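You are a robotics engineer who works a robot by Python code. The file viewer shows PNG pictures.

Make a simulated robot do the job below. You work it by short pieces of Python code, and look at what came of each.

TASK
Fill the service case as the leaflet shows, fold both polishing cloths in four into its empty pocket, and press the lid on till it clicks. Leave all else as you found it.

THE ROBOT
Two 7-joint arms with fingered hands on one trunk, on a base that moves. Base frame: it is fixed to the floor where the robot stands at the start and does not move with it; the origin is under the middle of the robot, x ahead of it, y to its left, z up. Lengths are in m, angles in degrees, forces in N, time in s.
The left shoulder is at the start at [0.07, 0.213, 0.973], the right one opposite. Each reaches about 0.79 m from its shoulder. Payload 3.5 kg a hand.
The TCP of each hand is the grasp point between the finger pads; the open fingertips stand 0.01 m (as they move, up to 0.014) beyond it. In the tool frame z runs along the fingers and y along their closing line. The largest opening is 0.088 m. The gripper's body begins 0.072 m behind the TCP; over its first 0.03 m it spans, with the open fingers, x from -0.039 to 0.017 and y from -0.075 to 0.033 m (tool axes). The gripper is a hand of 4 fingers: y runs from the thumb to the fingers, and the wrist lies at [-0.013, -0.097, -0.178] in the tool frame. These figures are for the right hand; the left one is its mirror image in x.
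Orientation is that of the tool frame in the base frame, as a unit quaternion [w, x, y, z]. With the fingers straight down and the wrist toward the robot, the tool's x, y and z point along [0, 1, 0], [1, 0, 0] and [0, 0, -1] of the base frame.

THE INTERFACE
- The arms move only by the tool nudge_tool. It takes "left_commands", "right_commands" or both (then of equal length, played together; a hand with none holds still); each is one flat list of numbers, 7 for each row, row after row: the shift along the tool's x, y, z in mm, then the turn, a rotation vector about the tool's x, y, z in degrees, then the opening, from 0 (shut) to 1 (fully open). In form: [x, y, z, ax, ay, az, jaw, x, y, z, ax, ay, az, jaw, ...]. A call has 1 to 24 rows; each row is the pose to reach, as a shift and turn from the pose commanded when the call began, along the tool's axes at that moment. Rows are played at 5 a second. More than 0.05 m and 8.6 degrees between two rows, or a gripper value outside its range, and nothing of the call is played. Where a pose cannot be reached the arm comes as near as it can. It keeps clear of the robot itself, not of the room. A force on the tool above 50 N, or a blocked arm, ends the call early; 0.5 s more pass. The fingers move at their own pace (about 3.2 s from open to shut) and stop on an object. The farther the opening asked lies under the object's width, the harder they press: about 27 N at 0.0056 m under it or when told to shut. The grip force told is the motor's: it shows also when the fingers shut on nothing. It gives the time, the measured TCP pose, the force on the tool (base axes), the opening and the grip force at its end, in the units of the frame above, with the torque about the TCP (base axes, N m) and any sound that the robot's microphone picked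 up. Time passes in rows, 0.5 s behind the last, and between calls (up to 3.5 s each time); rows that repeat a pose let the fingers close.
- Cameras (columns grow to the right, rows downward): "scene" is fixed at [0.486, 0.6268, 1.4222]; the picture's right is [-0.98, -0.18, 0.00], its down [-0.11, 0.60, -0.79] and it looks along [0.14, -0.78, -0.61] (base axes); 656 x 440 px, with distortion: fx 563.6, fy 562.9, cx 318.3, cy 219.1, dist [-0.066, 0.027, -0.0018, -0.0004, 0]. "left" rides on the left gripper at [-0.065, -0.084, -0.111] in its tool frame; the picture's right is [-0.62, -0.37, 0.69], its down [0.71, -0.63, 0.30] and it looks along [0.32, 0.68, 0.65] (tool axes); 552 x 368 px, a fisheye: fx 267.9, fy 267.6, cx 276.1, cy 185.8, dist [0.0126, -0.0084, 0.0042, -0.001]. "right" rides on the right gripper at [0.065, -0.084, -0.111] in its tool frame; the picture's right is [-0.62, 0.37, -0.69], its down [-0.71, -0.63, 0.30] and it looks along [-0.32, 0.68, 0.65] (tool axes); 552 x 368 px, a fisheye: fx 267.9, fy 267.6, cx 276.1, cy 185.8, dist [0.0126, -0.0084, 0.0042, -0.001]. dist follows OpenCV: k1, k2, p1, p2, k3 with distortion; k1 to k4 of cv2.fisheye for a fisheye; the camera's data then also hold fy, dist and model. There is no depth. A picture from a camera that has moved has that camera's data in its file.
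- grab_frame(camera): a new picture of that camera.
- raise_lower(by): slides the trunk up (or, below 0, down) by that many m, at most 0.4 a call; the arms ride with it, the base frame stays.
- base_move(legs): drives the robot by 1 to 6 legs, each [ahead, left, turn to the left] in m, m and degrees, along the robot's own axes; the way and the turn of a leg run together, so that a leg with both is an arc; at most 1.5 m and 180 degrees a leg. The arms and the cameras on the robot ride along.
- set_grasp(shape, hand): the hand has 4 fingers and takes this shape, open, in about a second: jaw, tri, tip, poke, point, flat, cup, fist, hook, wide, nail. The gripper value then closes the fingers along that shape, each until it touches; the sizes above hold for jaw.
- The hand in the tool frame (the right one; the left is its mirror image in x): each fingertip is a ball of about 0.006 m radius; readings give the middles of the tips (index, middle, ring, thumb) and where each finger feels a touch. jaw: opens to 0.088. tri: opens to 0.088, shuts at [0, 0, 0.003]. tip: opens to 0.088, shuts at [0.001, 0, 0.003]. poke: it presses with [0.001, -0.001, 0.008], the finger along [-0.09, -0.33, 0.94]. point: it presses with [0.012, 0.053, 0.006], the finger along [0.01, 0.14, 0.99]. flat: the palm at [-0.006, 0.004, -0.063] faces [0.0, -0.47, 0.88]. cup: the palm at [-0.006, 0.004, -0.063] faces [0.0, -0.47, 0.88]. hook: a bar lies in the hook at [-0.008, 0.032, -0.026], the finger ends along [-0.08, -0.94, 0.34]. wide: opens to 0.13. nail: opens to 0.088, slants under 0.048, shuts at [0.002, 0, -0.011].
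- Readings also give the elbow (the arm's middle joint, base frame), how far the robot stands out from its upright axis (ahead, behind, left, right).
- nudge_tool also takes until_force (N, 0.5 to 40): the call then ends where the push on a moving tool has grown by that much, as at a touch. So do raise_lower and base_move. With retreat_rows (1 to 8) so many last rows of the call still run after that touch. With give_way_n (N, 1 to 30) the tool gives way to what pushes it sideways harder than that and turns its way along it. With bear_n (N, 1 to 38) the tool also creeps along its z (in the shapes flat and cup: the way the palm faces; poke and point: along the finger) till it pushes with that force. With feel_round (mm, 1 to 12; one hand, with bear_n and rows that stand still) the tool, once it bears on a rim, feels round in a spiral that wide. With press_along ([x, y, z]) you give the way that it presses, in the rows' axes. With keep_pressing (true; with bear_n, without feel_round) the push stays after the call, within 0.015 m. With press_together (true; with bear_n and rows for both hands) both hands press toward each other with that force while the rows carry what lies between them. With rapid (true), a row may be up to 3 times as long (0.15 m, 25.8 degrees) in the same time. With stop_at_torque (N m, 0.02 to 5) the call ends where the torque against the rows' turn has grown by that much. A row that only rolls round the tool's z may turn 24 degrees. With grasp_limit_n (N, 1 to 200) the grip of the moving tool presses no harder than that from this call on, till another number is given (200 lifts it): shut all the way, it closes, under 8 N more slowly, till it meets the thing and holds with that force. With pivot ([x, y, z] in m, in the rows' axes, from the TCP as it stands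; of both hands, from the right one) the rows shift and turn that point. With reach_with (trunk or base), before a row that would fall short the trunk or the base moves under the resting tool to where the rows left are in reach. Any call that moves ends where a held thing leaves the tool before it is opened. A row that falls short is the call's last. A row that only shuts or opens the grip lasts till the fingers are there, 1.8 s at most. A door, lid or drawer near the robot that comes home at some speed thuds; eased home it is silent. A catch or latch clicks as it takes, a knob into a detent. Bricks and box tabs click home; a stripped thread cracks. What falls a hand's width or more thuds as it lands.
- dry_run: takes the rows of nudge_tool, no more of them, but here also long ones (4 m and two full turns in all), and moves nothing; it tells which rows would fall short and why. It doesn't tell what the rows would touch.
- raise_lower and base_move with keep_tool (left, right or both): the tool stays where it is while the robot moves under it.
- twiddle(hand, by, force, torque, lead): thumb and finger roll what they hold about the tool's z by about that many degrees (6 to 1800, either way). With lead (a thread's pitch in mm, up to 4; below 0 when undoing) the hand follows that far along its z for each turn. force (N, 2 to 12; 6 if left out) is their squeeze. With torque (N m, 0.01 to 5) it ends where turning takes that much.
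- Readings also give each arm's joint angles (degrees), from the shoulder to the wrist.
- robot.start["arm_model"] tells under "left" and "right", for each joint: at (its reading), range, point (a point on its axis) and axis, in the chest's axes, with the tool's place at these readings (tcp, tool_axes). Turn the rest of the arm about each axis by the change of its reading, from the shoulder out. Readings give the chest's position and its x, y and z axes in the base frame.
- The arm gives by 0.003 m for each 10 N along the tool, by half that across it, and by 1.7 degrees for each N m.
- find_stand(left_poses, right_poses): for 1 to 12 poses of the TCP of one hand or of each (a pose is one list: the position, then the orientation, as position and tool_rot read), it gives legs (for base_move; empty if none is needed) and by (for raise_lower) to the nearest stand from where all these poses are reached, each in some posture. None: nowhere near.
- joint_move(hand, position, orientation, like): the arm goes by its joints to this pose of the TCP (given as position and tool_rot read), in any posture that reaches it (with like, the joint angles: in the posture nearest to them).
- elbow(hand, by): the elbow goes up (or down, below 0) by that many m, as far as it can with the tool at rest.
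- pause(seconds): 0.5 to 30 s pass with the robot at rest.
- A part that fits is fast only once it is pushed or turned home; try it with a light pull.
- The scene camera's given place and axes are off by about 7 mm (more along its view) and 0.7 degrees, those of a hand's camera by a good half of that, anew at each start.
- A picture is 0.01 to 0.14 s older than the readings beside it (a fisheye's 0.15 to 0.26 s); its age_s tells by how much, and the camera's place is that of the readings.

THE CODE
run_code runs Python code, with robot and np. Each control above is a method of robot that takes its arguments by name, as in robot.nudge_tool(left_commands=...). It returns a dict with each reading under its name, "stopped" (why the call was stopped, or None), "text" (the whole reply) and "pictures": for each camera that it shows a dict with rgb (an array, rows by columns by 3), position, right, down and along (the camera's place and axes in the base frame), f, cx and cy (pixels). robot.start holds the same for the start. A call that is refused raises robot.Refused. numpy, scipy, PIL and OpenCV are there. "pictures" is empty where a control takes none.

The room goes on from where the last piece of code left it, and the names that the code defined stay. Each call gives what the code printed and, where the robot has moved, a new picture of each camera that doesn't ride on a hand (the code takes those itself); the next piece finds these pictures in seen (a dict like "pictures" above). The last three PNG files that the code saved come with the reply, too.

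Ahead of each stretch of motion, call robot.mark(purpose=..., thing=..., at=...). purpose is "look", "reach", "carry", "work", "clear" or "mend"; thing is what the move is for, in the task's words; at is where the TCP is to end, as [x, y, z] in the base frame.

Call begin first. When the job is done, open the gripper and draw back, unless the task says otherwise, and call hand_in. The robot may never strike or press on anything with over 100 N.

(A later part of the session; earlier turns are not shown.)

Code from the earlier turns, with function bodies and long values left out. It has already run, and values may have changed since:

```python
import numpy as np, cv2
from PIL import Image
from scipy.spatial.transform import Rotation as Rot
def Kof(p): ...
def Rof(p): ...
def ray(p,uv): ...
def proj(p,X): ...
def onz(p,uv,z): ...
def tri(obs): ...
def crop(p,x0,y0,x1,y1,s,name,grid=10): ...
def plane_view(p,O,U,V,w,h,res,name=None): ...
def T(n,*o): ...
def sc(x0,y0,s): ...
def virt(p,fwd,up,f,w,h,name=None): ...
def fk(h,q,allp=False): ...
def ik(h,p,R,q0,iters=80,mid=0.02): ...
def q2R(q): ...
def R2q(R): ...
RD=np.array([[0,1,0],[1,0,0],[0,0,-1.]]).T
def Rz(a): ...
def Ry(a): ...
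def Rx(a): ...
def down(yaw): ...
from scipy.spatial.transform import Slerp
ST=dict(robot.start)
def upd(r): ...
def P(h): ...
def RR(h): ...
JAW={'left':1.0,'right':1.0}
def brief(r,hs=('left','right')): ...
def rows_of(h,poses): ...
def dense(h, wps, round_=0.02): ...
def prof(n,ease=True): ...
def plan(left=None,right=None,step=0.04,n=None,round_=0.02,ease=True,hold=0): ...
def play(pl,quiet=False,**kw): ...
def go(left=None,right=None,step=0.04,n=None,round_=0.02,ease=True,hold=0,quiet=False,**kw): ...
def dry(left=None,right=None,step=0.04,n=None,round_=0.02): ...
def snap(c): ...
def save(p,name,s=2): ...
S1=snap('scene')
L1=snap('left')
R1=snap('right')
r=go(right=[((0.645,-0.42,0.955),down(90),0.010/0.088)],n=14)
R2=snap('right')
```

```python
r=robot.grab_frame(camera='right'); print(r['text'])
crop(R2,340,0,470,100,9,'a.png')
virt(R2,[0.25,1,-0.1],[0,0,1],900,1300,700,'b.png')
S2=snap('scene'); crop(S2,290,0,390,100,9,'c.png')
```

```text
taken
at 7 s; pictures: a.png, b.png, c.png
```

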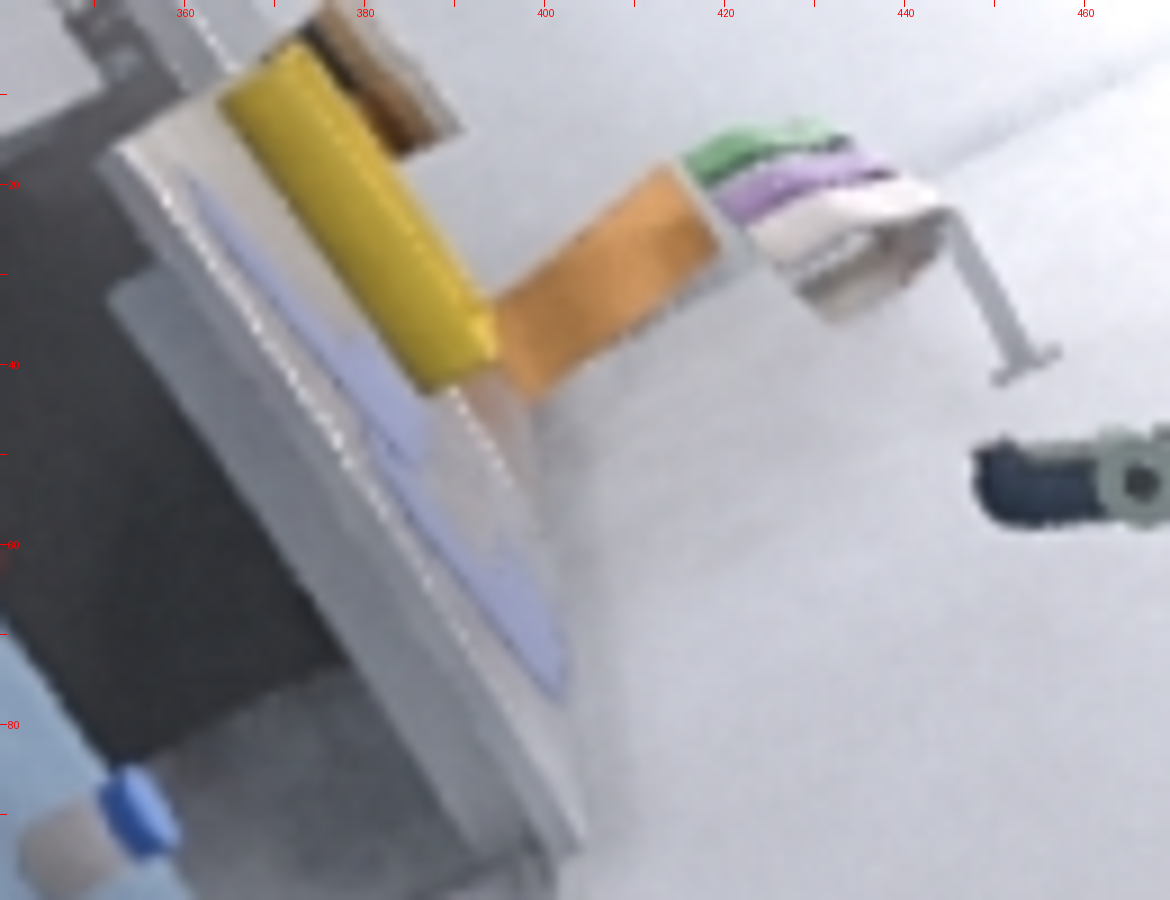

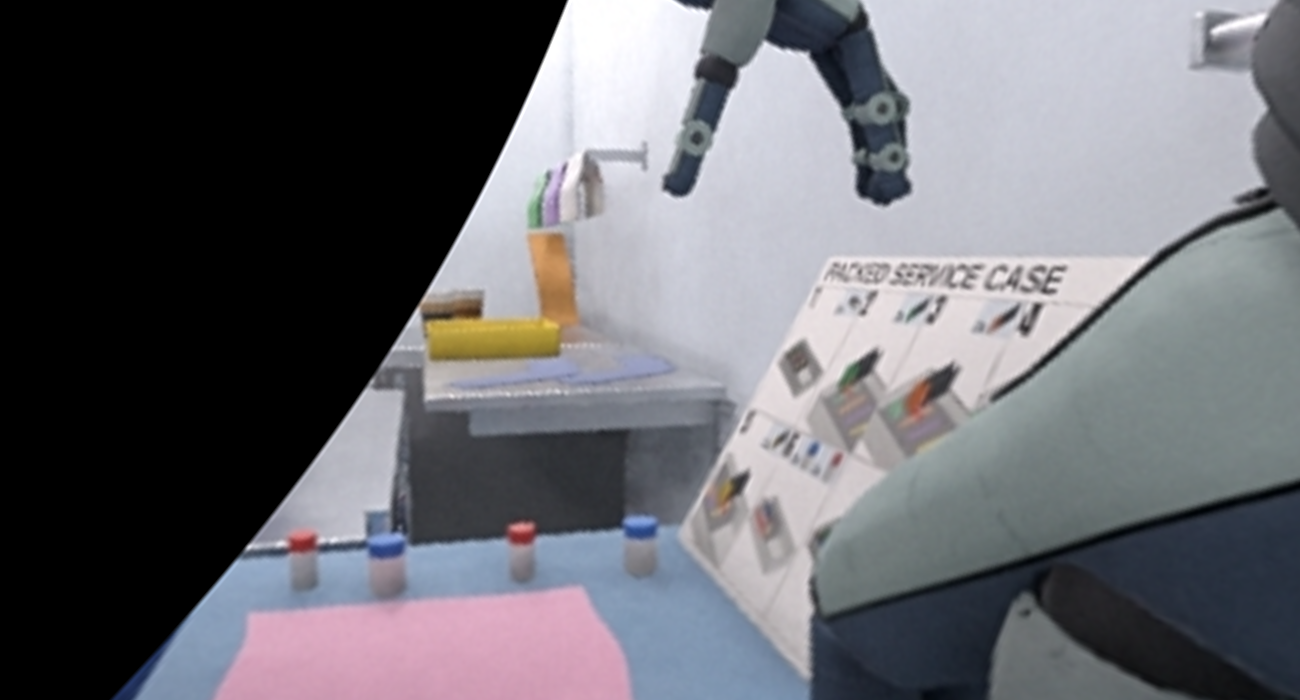

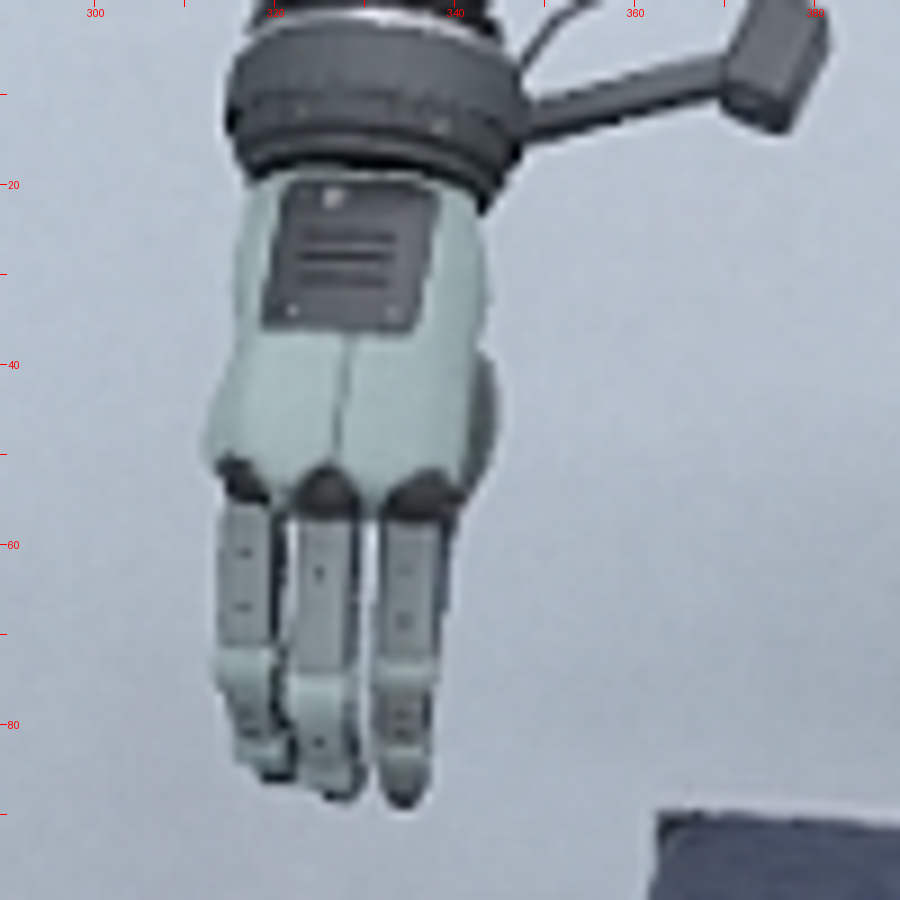

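```python
def totool(p):
    q=dict(p); q['position']=p['R'].T@(p['position']-p['tcp'])
    for k in('right','down','along'): q[k]=p['R'].T@p[k]
    return q
def onpl(p,uv,ax,v):
    d=ray(p,uv); t=(v-p['position'][ax])/d[:,ax]; return p['position']+d*t[:,None]
t2=totool(R2); print(t2['position'],Rof(t2))
print('thumb DIP',onpl(t2,(258.3,253.3),0,0.008),'index DIP',onpl(t2,(275,194.5),0,0.0125),'PIP',onpl(t2,(303.5,172.5),0,0.014))
from PIL import ImageDraw
def over(p,pts,box,s,name,rad=None,lines=()):
    im=crop(p,*box,s,None); d=ImageDraw.Draw(im)
    f=lambda uv:((uv[0]-box[0]+.5)*s,(uv[1]-box[1]+.5)*s)
    for X in pts:
        X=np.array(X,float)
        if rad:
            v=X-p['position']; v/=np.linalg.norm(v); a=np.cross(v,[0.3,0.5,0.8]); a/=np.linalg.norm(a); b=np.cross(v,a)
            c=[f(u) for u in proj(p,[X+rad*(np.cos(t)*a+np.sin(t)*b) for t in np.linspace(0,2*np.pi,30)])]; d.line(c,fill=(255,255,0))
        u=f(proj(p,X)[0]); d.ellipse([u[0]-2,u[1]-2,u[0]+2,u[1]+2],fill=(255,0,0))
    for l in lines:
        l=np.array(l,float); pp=np.concatenate([np.linspace(l[i],l[i+1],8) for i in range(len(l)-1)])
        d.line([f(u) for u in proj(p,pp)],fill=(255,60,60))
    if name: im.save(name)
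    return im
over(t2,R2['tips'],(220,160,340,290),9,'a.png',0.006)
t1=totool(R1); over(t1,R1['tips'],(190,140,350,340),6,'b.png',0.006)
over(S2,R2['tcp']+R2['tips']@R2['R'].T,(290,30,390,100),12,'c.png',0.006)
```

```text
[ 0.0658 -0.084  -0.1108] [[-0.6198  0.3687 -0.6927]
 [-0.7145 -0.6303  0.3038]
 [-0.3246  0.6832  0.6541]]
thumb DIP [[ 0.008  -0.0225 -0.0142]] index DIP [[ 0.0125  0.0182 -0.0078]] PIP [[ 0.014   0.0267 -0.0274]]
at 7 s; pictures: a.png, b.png, c.png
```

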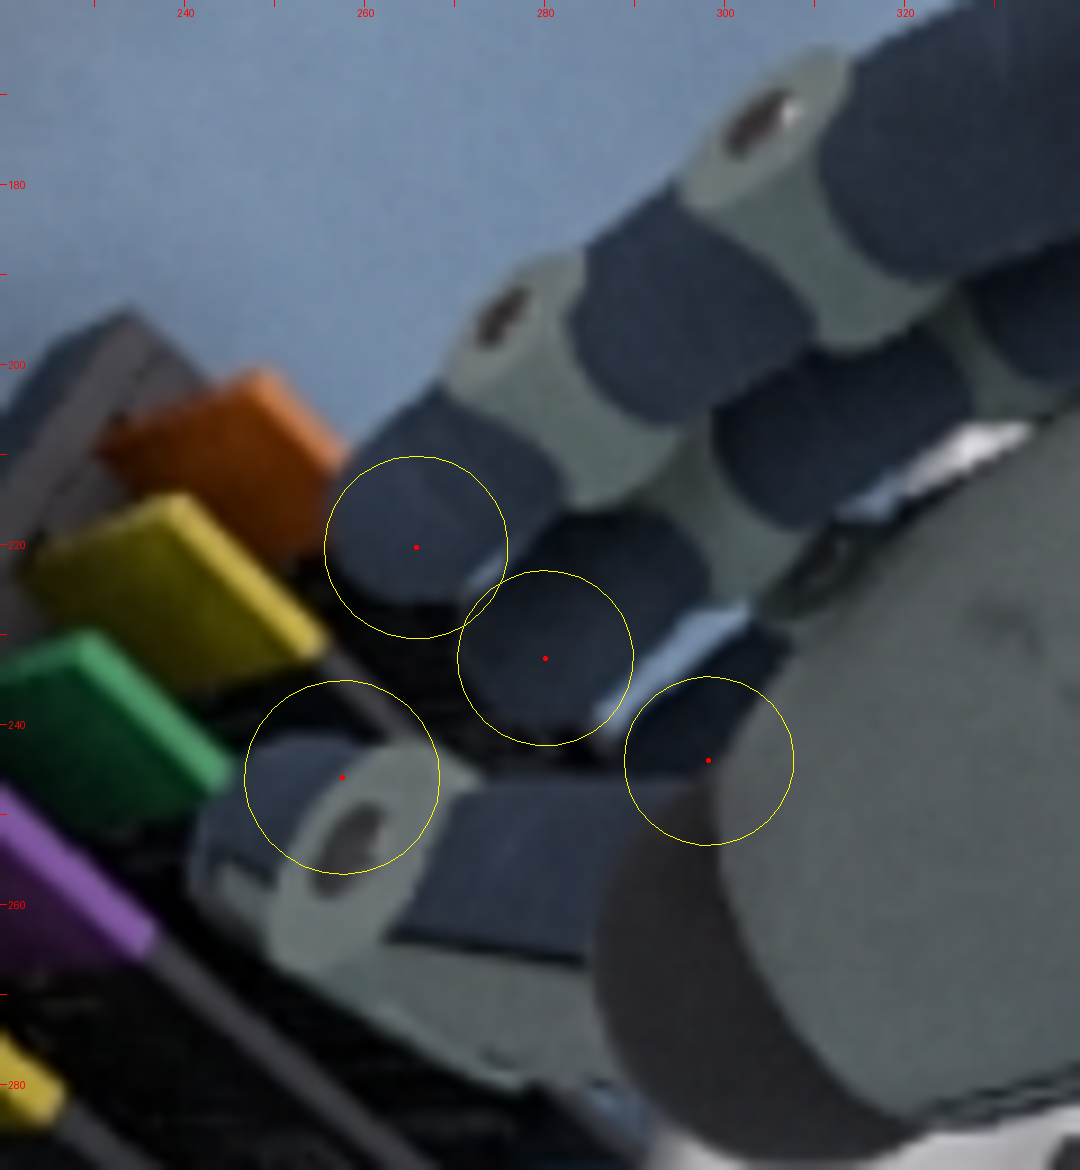

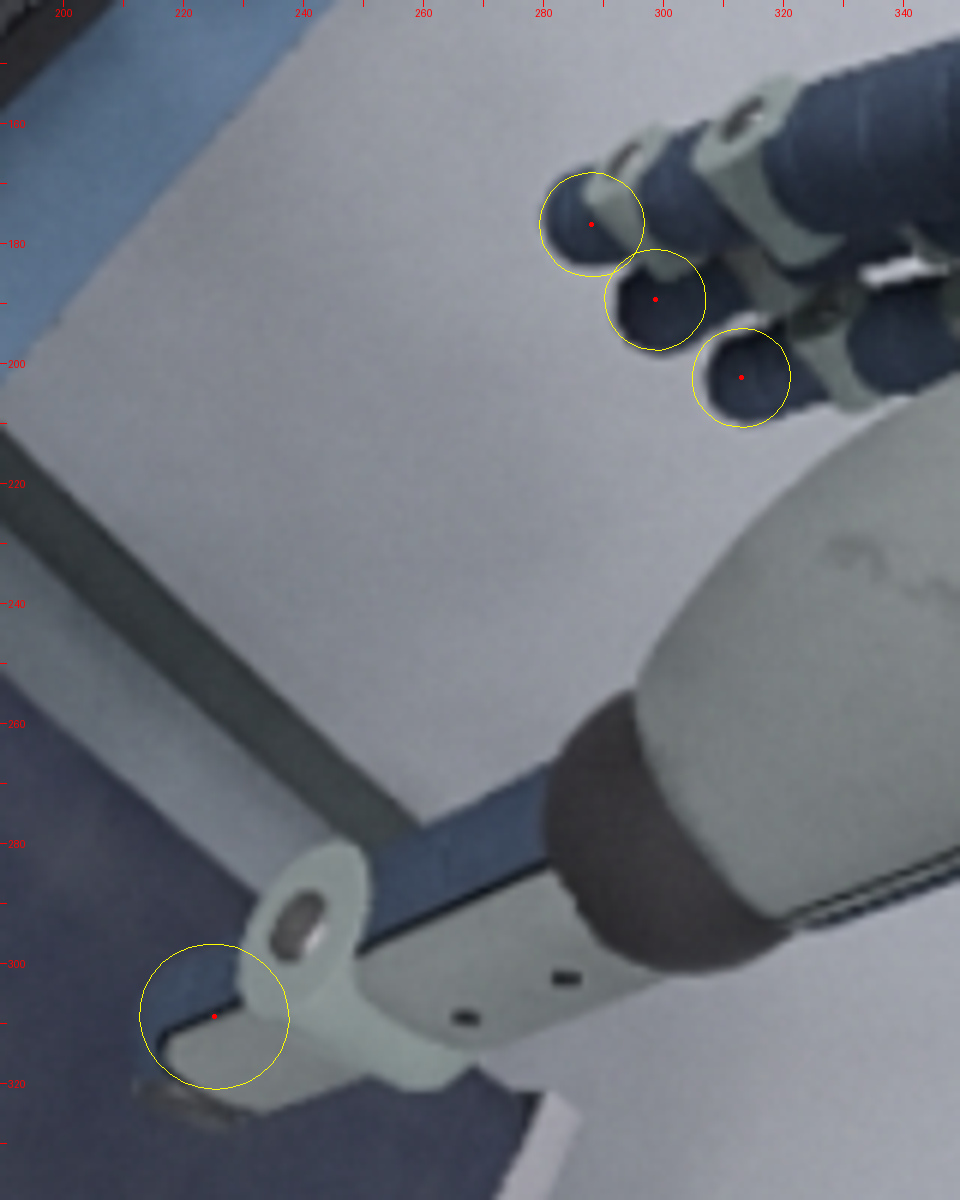

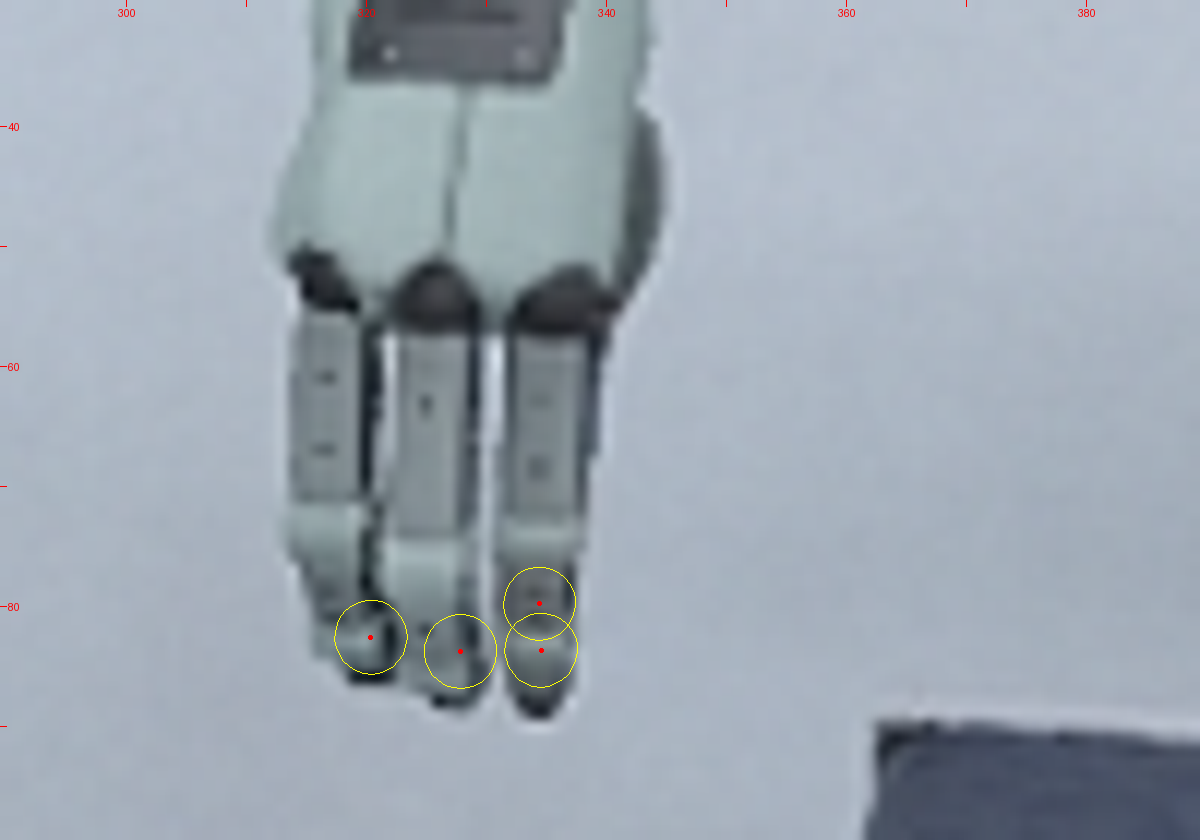

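```python
crop(R2,130,185,300,368,7,'a.png')
crop(R1,80,40,225,185,8,'b.png')
crop(R2,75,0,280,185,6,'c.png')
```

```text
at 7 s; pictures: a.png, b.png, c.png
```

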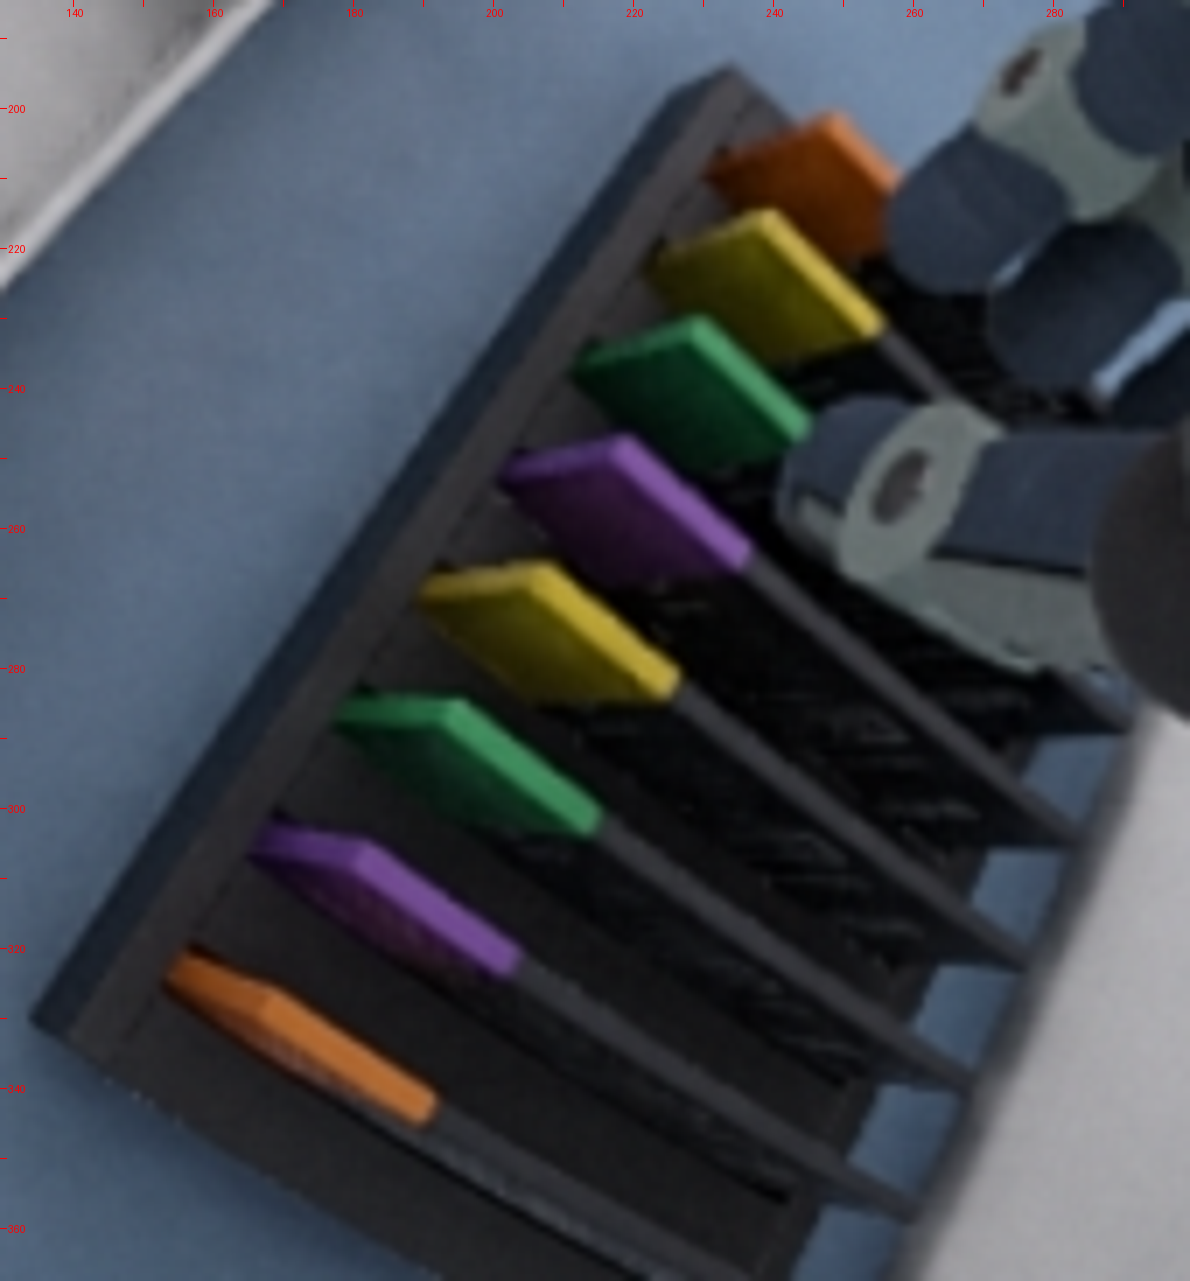

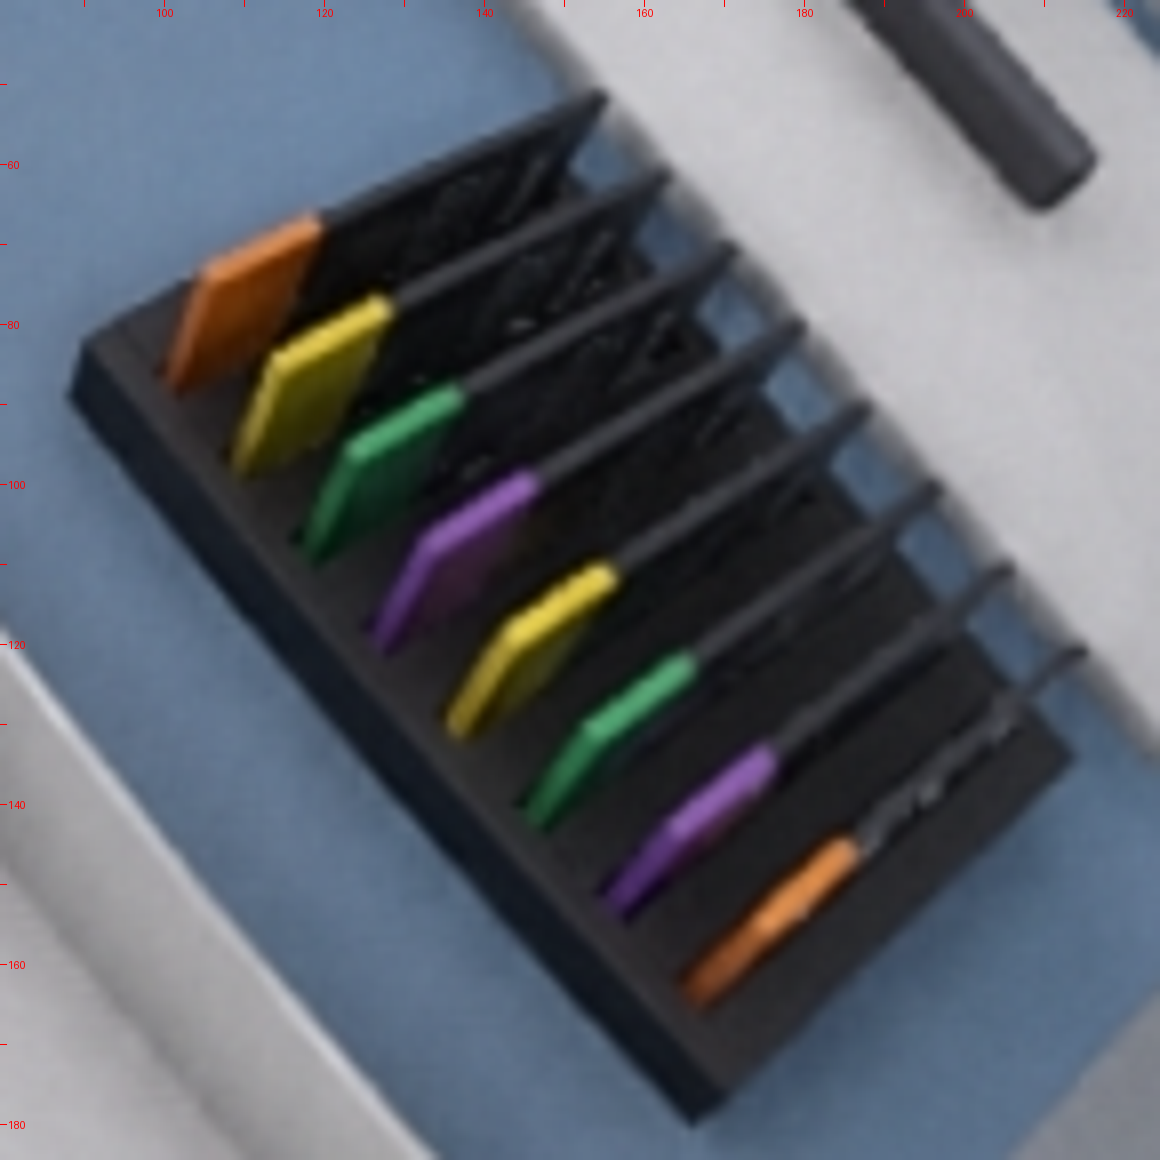

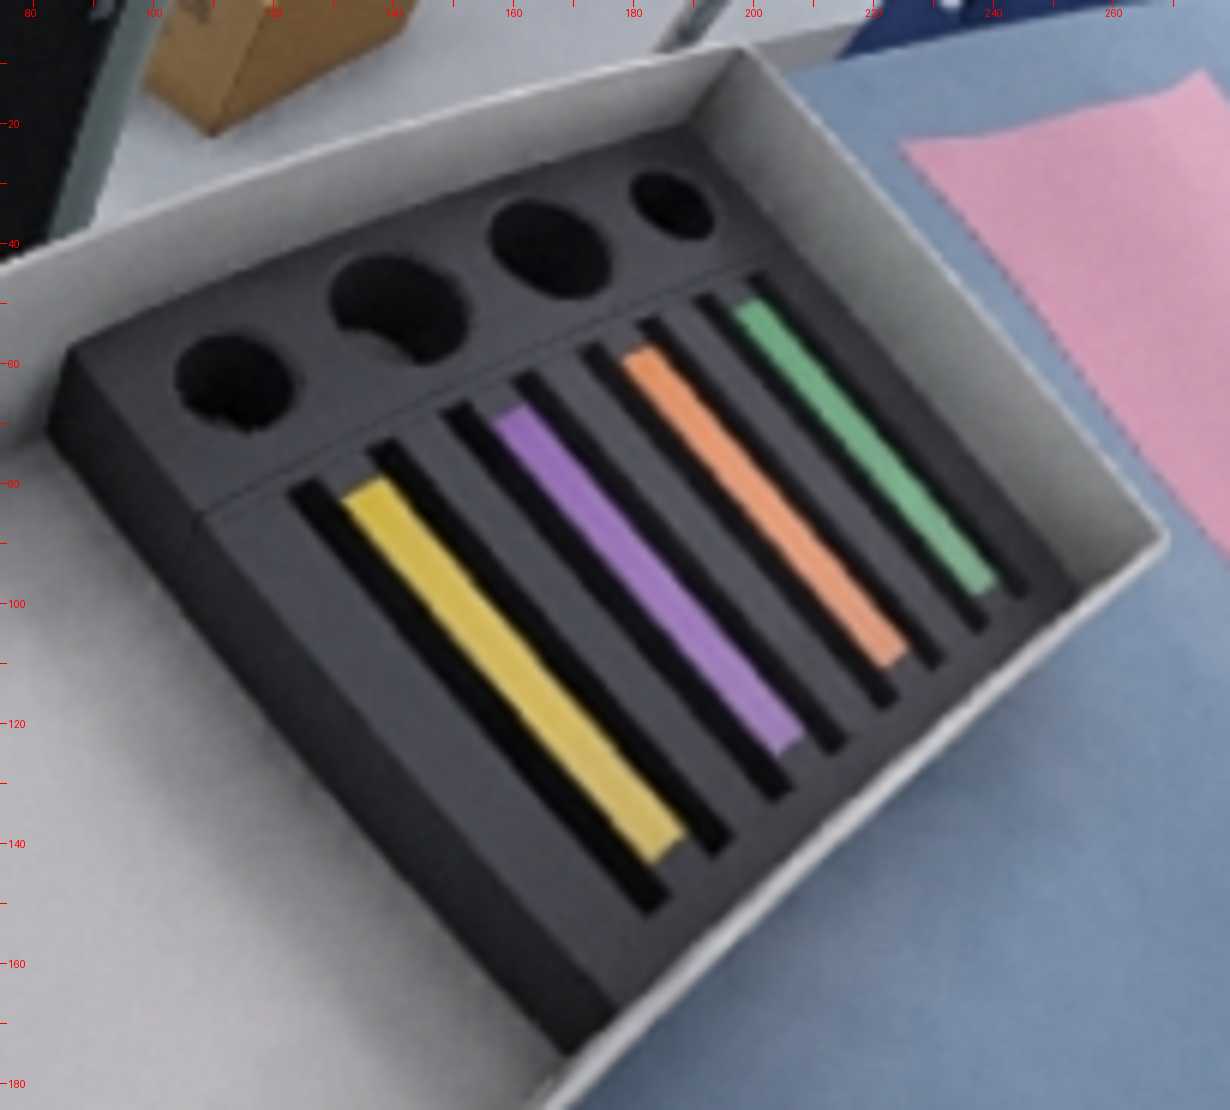

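```python
a2=sc(130,185,7); a1=sc(80,40,8); c2=sc(75,0,6)
n2=[(833,116),(765,213),(697,322),(620,443),(540,567),(455,708),(365,850),(265,995)]
n1=[(205,270),(279,357),(353,451),(431,542),(513,634),(591,731),(674,827),(763,924)]
b2=[None,(880,327),None,(747,556),(675,690),(597,825),(517,965),(432,1115)]
b1=[(319,224),(387,305),(461,395),(535,482),(614,572),(692,663),(773,755),(852,846)]
f2=[None,None,(1133,722),(1083,836),(1026,960),(970,1082),(913,1210),None]
f1=[(604,94),(668,172),(735,246),(802,324),(868,405),(940,487),(1012,570),(1085,652)]
for i in range(8):
    X=T(f'near{i}',(R2,a2(*n2[i])),(R1,a1(*n1[i])))
for i in range(8):
    if b2[i]: X=T(f'band{i}',(R2,a2(*b2[i])),(R1,a1(*b1[i])))
for i in range(8):
    if f2[i]: X=T(f'far{i}',(R2,a2(*f2[i])),(R1,a1(*f1[i])))
T('rack corner',(R2,a2(731,66)),(R1,a1(88,342))); T('rack corner bottom',(R2,a2(33,1018)),(R1,a1(695,1124)))
T('yellow far',(R2,c2(669,848)),(R1,(44.5,110)))
T('foam corner',(R2,c2(617,1016)),(R1,(66.5,120.5)))
z=0.832
near=[(757,277),(704,298),(649,320),(591,346),(524,374),(455,407),(381,444),(302,484)]
far=[(1022,595),(982,631),(938,666),(891,706),(840,750),(783,797),(723,848),(660,907)]
for a,b in zip(near,far): print(onz(R2,[c2(*a),c2(*b)],z).ravel())
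print('slot width',onz(R2,[c2(288,490),c2(316,477),c2(647,917),c2(671,896)],z))
print('holes',onz(R2,[c2(672,205),c2(549,249),c2(399,309),c2(235,382)],z))
print('card thick',onz(R2,[a2(605,815),a2(590,836),a2(700,897),a2(712,880)],0.854))
```

```text
near0 [ 0.6676 -0.3246  0.8472] [array([-0.5,  0.1]), array([ 0.1, -0.4])]
near1 [ 0.6663 -0.3486  0.8496] [array([-0.2,  0. ]), array([ 0. , -0.2])]
near2 [ 0.6664 -0.3708  0.8492] [array([-0.7,  0.2]), array([ 0.1, -0.5])]
near3 [ 0.6673 -0.3926  0.848 ] [array([-0.4,  0.1]), array([ 0. , -0.3])]
near4 [ 0.6665 -0.4151  0.8498] [array([-0.3,  0.1]), array([-0. , -0.2])]
near5 [ 0.6693 -0.436   0.8443] [array([-0.2,  0.1]), array([-0. , -0.2])]
near6 [ 0.6697 -0.4583  0.8432] [array([-0.1,  0. ]), array([-0., -0.])]
near7 [ 0.6669 -0.4815  0.8477] [array([ 0.1, -0.1]), array([0. , 0.1])]
band1 [ 0.6919 -0.349   0.8496] [array([-0.9,  0.1]), array([ 0.2, -0.7])]
band3 [ 0.6918 -0.3935  0.8493] [array([-0.8,  0.2]), array([ 0.1, -0.6])]
band4 [ 0.6942 -0.4152  0.8464] [array([-0.6,  0.2]), array([ 0. , -0.5])]
band5 [ 0.6952 -0.437   0.8445] [array([-0.4,  0.2]), array([-0. , -0.3])]
band6 [ 0.6956 -0.4594  0.844 ] [array([-0.3,  0.2]), array([-0. , -0.2])]
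band7 [ 0.6983 -0.4817  0.8396] [array([ 0.3, -0.2]), array([0.1, 0.2])]
far2 [ 0.7683 -0.3714  0.8498] [array([-1.5,  0. ]), array([ 0.5, -0.9])]
far3 [ 0.7696 -0.3929  0.8482] [array([-1.3,  0.1]), array([ 0.4, -0.8])]
far4 [ 0.7756 -0.4133  0.841 ] [array([-1. ,  0.1]), array([ 0.3, -0.6])]
far5 [ 0.7734 -0.4367  0.8432] [array([-0.9,  0.2]), array([ 0.2, -0.6])]
far6 [ 0.7745 -0.4592  0.8422] [array([-1. ,  0.3]), array([ 0.1, -0.7])]
rack corner [ 0.6579 -0.3107  0.8184] [array([-1. ,  0.2]), array([ 0.2, -0.8])]
rack corner bottom [ 0.6607 -0.4993  0.7951] [array([ 0.1, -0.1]), array([0.1, 0.1])]
yellow far [ 0.573  -0.3146  0.8251] [array([-0.7,  0.2]), array([ 0. , -0.7])]
foam corner [ 0.5893 -0.3461  0.8232] [array([ 0.1, -0. ]), array([0. , 0.1])]
[ 0.4792 -0.1864  0.832   0.582  -0.1892  0.832 ]
[ 0.4788 -0.207   0.832   0.5824 -0.2098  0.832 ]
[ 0.4783 -0.2267  0.832   0.5819 -0.2296  0.832 ]
[ 0.4782 -0.2465  0.832   0.5817 -0.2496  0.832 ]
[ 0.4774 -0.2671  0.832   0.5816 -0.2697  0.832 ]
[ 0.4772 -0.2874  0.832   0.5809 -0.2899  0.832 ]
[ 0.477  -0.3076  0.832   0.5804 -0.3096  0.832 ]
[ 0.4765 -0.3276  0.832   0.5804 -0.3296  0.832 ]
slot width [[ 0.4762 -0.3308  0.832 ]
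 [ 0.4766 -0.3242  0.832 ]
 [ 0.5801 -0.3332  0.832 ]
 [ 0.5803 -0.3261  0.832 ]]
holes [[ 0.4519 -0.1927  0.832 ]
 [ 0.4515 -0.2362  0.832 ]
 [ 0.4512 -0.2816  0.832 ]
 [ 0.4507 -0.3245  0.832 ]]
card thick [[ 0.6908 -0.4377  0.854 ]
 [ 0.6904 -0.4413  0.854 ]
 [ 0.7091 -0.4391  0.854 ]
 [ 0.7095 -0.4361  0.854 ]]
at 7 s; pictures: none, as the robot has not moved
```

```python
r=go(right=[((0.713,-0.372,0.895),down(89.5),0.010/0.088),((0.713,-0.372,0.874),)],step=0.035)
print(ST['right_fingertips'])
R3=snap('right'); S3=snap('scene'); save(R3,'a.png',2); crop(R3,130,120,340,368,5,'b.png'); crop(S3,250,70,350,180,10,'c.png')
```

```text
t 9.1 stopped: None
right [ 0.7127 -0.3708  0.8748] ypr [89.7  0.  -0. ] F [-0.1, -0.1, 0.2] T [0.0, -0.01, -0.01] w 0.0107 g 0.1 q [124.1, 18.7, -13.8, 68.9, -63.4, -50.1, -61.2]
   right joints allow a turn about the tool's z of : [120.0, -20.0]
[[0.0049, 0.0105, 0.0034], [-0.0095, 0.0102, 0.0029], [-0.0236, 0.0121, 0.0], [0.0006, -0.0124, 0.0021]]
at 9 s; pictures: scene, a.png, b.png, c.png
```

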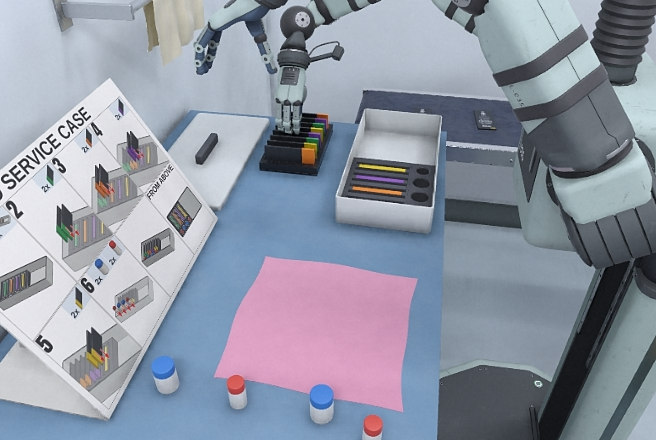

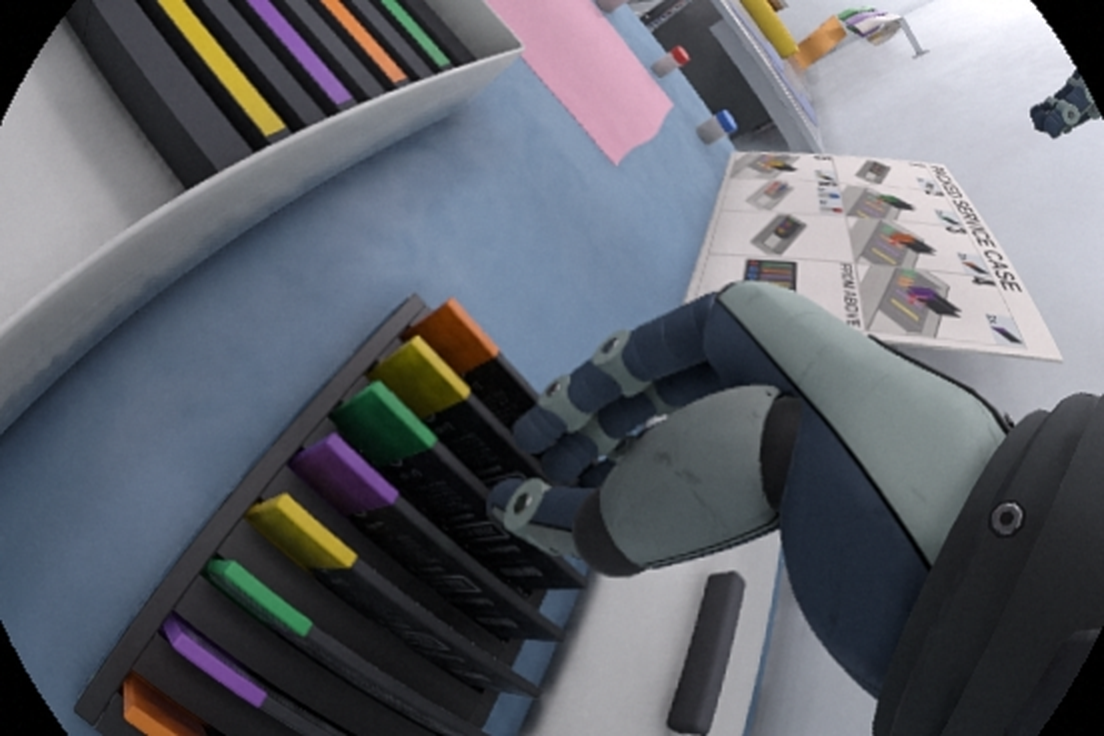

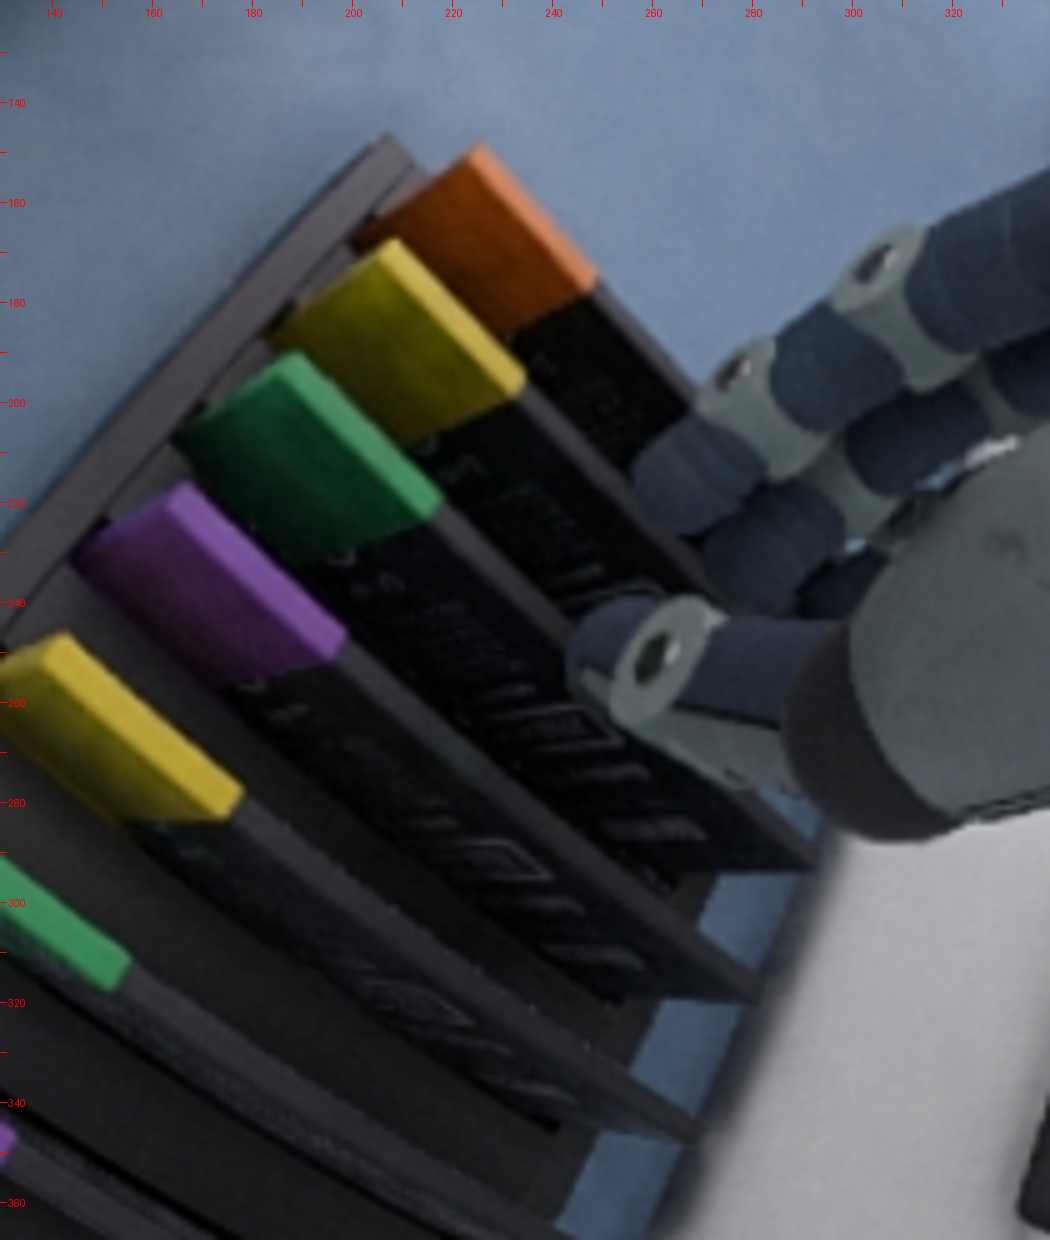

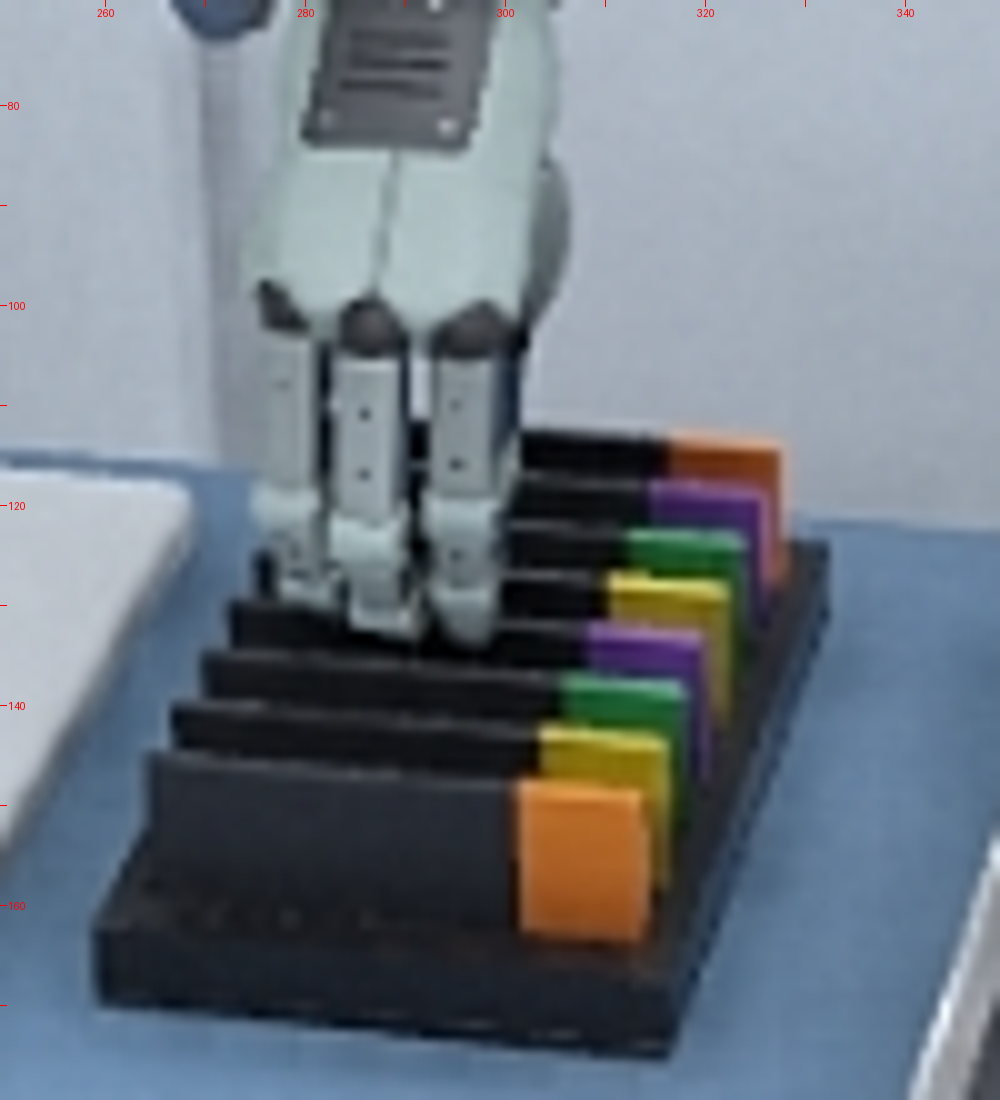

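```python
a3=sc(130,120,5); h2=sc(0,0,2)
n3=[(479,148),(391,243),(291,356),(177,490),(55,641)]
b3=[(596,285),(522,386),(439,506),(341,645),(236,803),(122,974)]
f3=[None,None,(823,863),(762,992),(698,1134)]
for i in range(5): T(f'near{i}',(R2,a2(*n2[i])),(R3,a3(*n3[i])))
T('near5',(R2,a2(*n2[5])),(R3,h2(224,567))); T('near6',(R2,a2(*n2[6])),(R3,h2(169,628)))
for i in range(6):
    if b2[i]: T(f'band{i}',(R2,a2(*b2[i])),(R3,a3(*b3[i])))
for i in range(5):
    if f3[i]: T(f'far{i}',(R2,a2(*f2[i])),(R3,a3(*f3[i])))
T('rack corner',(R2,a2(731,66)),(R3,a3(386,133)))
T('pink',(R2,(305,121.5)),(R3,h2(618,164)))
T('case corner',(R2,c2(1165,538)),(R3,h2(521,48)))
for z in (0.85,0.853):
    print(z); print(onz(R3,[a3(*u) for u in n3],z)); print(onz(R3,[a3(*u) for u in b3],z)); print(onz(R3,[a3(*u) for u in f3[2:]],z))
t3=totool(R3); over(t3,R3['tips'],(220,160,340,290),9,'a.png',0.006)
```

```text
near0 [ 0.6657 -0.3289  0.8526] [array([-0.4,  0.2]), array([ 0.6, -0.3])]
near1 [ 0.6656 -0.3501  0.8514] [array([-0.4,  0.2]), array([ 0.6, -0.4])]
near2 [ 0.6651 -0.3734  0.8535] [array([-0.4,  0.4]), array([ 0.7, -0.7])]
near3 [ 0.6647 -0.3963  0.8551] [array([-0.2,  0.4]), array([ 0.4, -0.7])]
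near4 [ 0.6645 -0.4177  0.8557] [array([-0.1,  0.5]), array([ 0.2, -1. ])]
near5 [ 0.663  -0.4411  0.8607] [array([0. , 0.5]), array([ 0., -1.])]
near6 [ 0.662  -0.4611  0.8608] [array([-0.2, -1.1]), array([0.3, 2.1])]
band1 [ 0.6905 -0.3515  0.8532] [array([-0.6,  0.4]), array([ 1. , -0.6])]
band3 [ 0.6886 -0.3972  0.857 ] [array([-0.2,  0.5]), array([ 0.4, -0.9])]
band4 [ 0.6884 -0.4194  0.8583] [array([-0.,  0.]), array([ 0., -0.])]
band5 [ 0.6886 -0.4405  0.8575] [array([-0. , -0.1]), array([0.1, 0.2])]
far2 [ 0.7336 -0.3962  0.8908] [array([-0.8,  0.5]), array([ 1.5, -0.9])]
far3 [ 0.7486 -0.4048  0.8731] [array([-0.6, -0.1]), array([1.1, 0.1])]
far4 [ 0.7605 -0.4199  0.8591] [array([-0.4, -0.1]), array([0.6, 0.2])]
rack corner [ 0.6573 -0.3132  0.8223] [array([-0.4,  0.2]), array([ 0.6, -0.4])]
pink [ 0.6936 -0.0434  0.8027] [array([0., 0.]), array([-0., -0.])]
case corner [ 0.5925 -0.1654  0.8571] [array([-0.9,  0.1]), array([ 1.2, -0.1])]
0.85
[[ 0.6659 -0.3271  0.85  ]
 [ 0.6656 -0.3496  0.85  ]
 [ 0.6656 -0.372   0.85  ]
 [ 0.6655 -0.3946  0.85  ]
 [ 0.6655 -0.4166  0.85  ]]
[[ 0.6915 -0.3279  0.85  ]
 [ 0.6912 -0.35    0.85  ]
 [ 0.6913 -0.3721  0.85  ]
 [ 0.691  -0.3947  0.85  ]
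 [ 0.6911 -0.4171  0.85  ]
 [ 0.691  -0.4396  0.85  ]]
[[ 0.7702 -0.3726  0.85  ]
 [ 0.7687 -0.3951  0.85  ]
 [ 0.7682 -0.4175  0.85  ]]
0.853
[[ 0.6654 -0.3299  0.853 ]
 [ 0.6652 -0.3519  0.853 ]
 [ 0.6651 -0.3738  0.853 ]
 [ 0.6651 -0.3959  0.853 ]
 [ 0.6651 -0.4174  0.853 ]]
[[ 0.6905 -0.3307  0.853 ]
 [ 0.6902 -0.3523  0.853 ]
 [ 0.6903 -0.3739  0.853 ]
 [ 0.69   -0.396   0.853 ]
 [ 0.6902 -0.4179  0.853 ]
 [ 0.69   -0.4399  0.853 ]]
[[ 0.7674 -0.3744  0.853 ]
 [ 0.766  -0.3964  0.853 ]
 [ 0.7655 -0.4184  0.853 ]]
at 9 s; pictures: a.png
```

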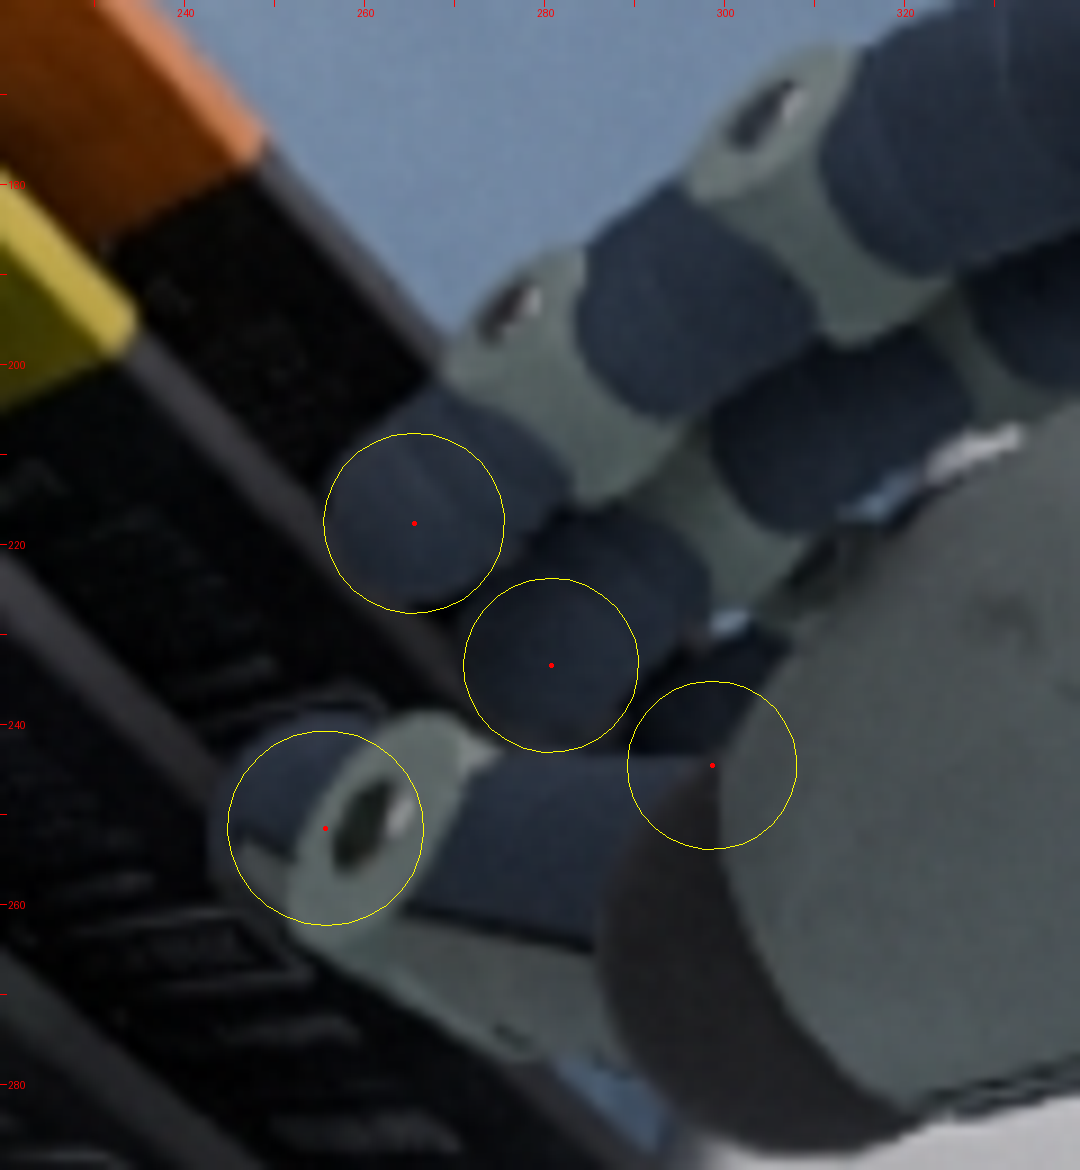

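```python
r=go(right=[((0.7155,-0.3727,0.864),down(89.7)),((0.7155,-0.3727,0.8495),)],n=5,round_=0.004,until_force=4)
print(ST['right_fingertips']); print(r['text'][:300])
R4=snap('right'); crop(R4,130,100,340,348,5,'b.png')
```

```text
t 11.1 stopped: stopped in row 5 (right hand): the force on the tool changed by as much as was asked; the commanded pose now lies on the row's line, as far along as the tool got
right [ 0.7153 -0.3723  0.8529] ypr [89.7 -0.   0.1] F [-0.2, -0.1, 1.4] T [0.02, -0.02, -0.01] w 0.0111 g 0.0 q [120.8, 18.9, -13.6, 67.5, -62.8, -48.5, -62.8]
   right_touch : [None, [-0.0101, 0.0237, 0.0024], None, None]
   right joints allow a turn about the tool's z of : [130.0, -20.0]
   stopped in row 5 (right hand) : the force on the tool changed by as much as was asked; the commanded pose now lies on the row's line, as far along as the tool got
[[0.0049, 0.0105, 0.0034], [-0.0107, 0.0115, 0.0035], [-0.0236, 0.0121, 0.0], [0.0006, -0.0106, 0.0018]]
time: 11.1
left_position: [0.7396, -0.1307, 1.0991]
left_tool_rot: [-0.004, 0.706, 0.708, 0.001]
left_ft_force: [0.2, 0.1, -0.1]
left_torque: [-0.01, 0.01, -0.02]
left_width: 0.0877
left_gripper_force: 0.1
left_shape: jaw
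left_fingertips: [[-0.0055, 0.0491, 0.0018], [0.0092, 0.0504, 0.0021], [0.0224
at 11 s; pictures: scene, b.png
```

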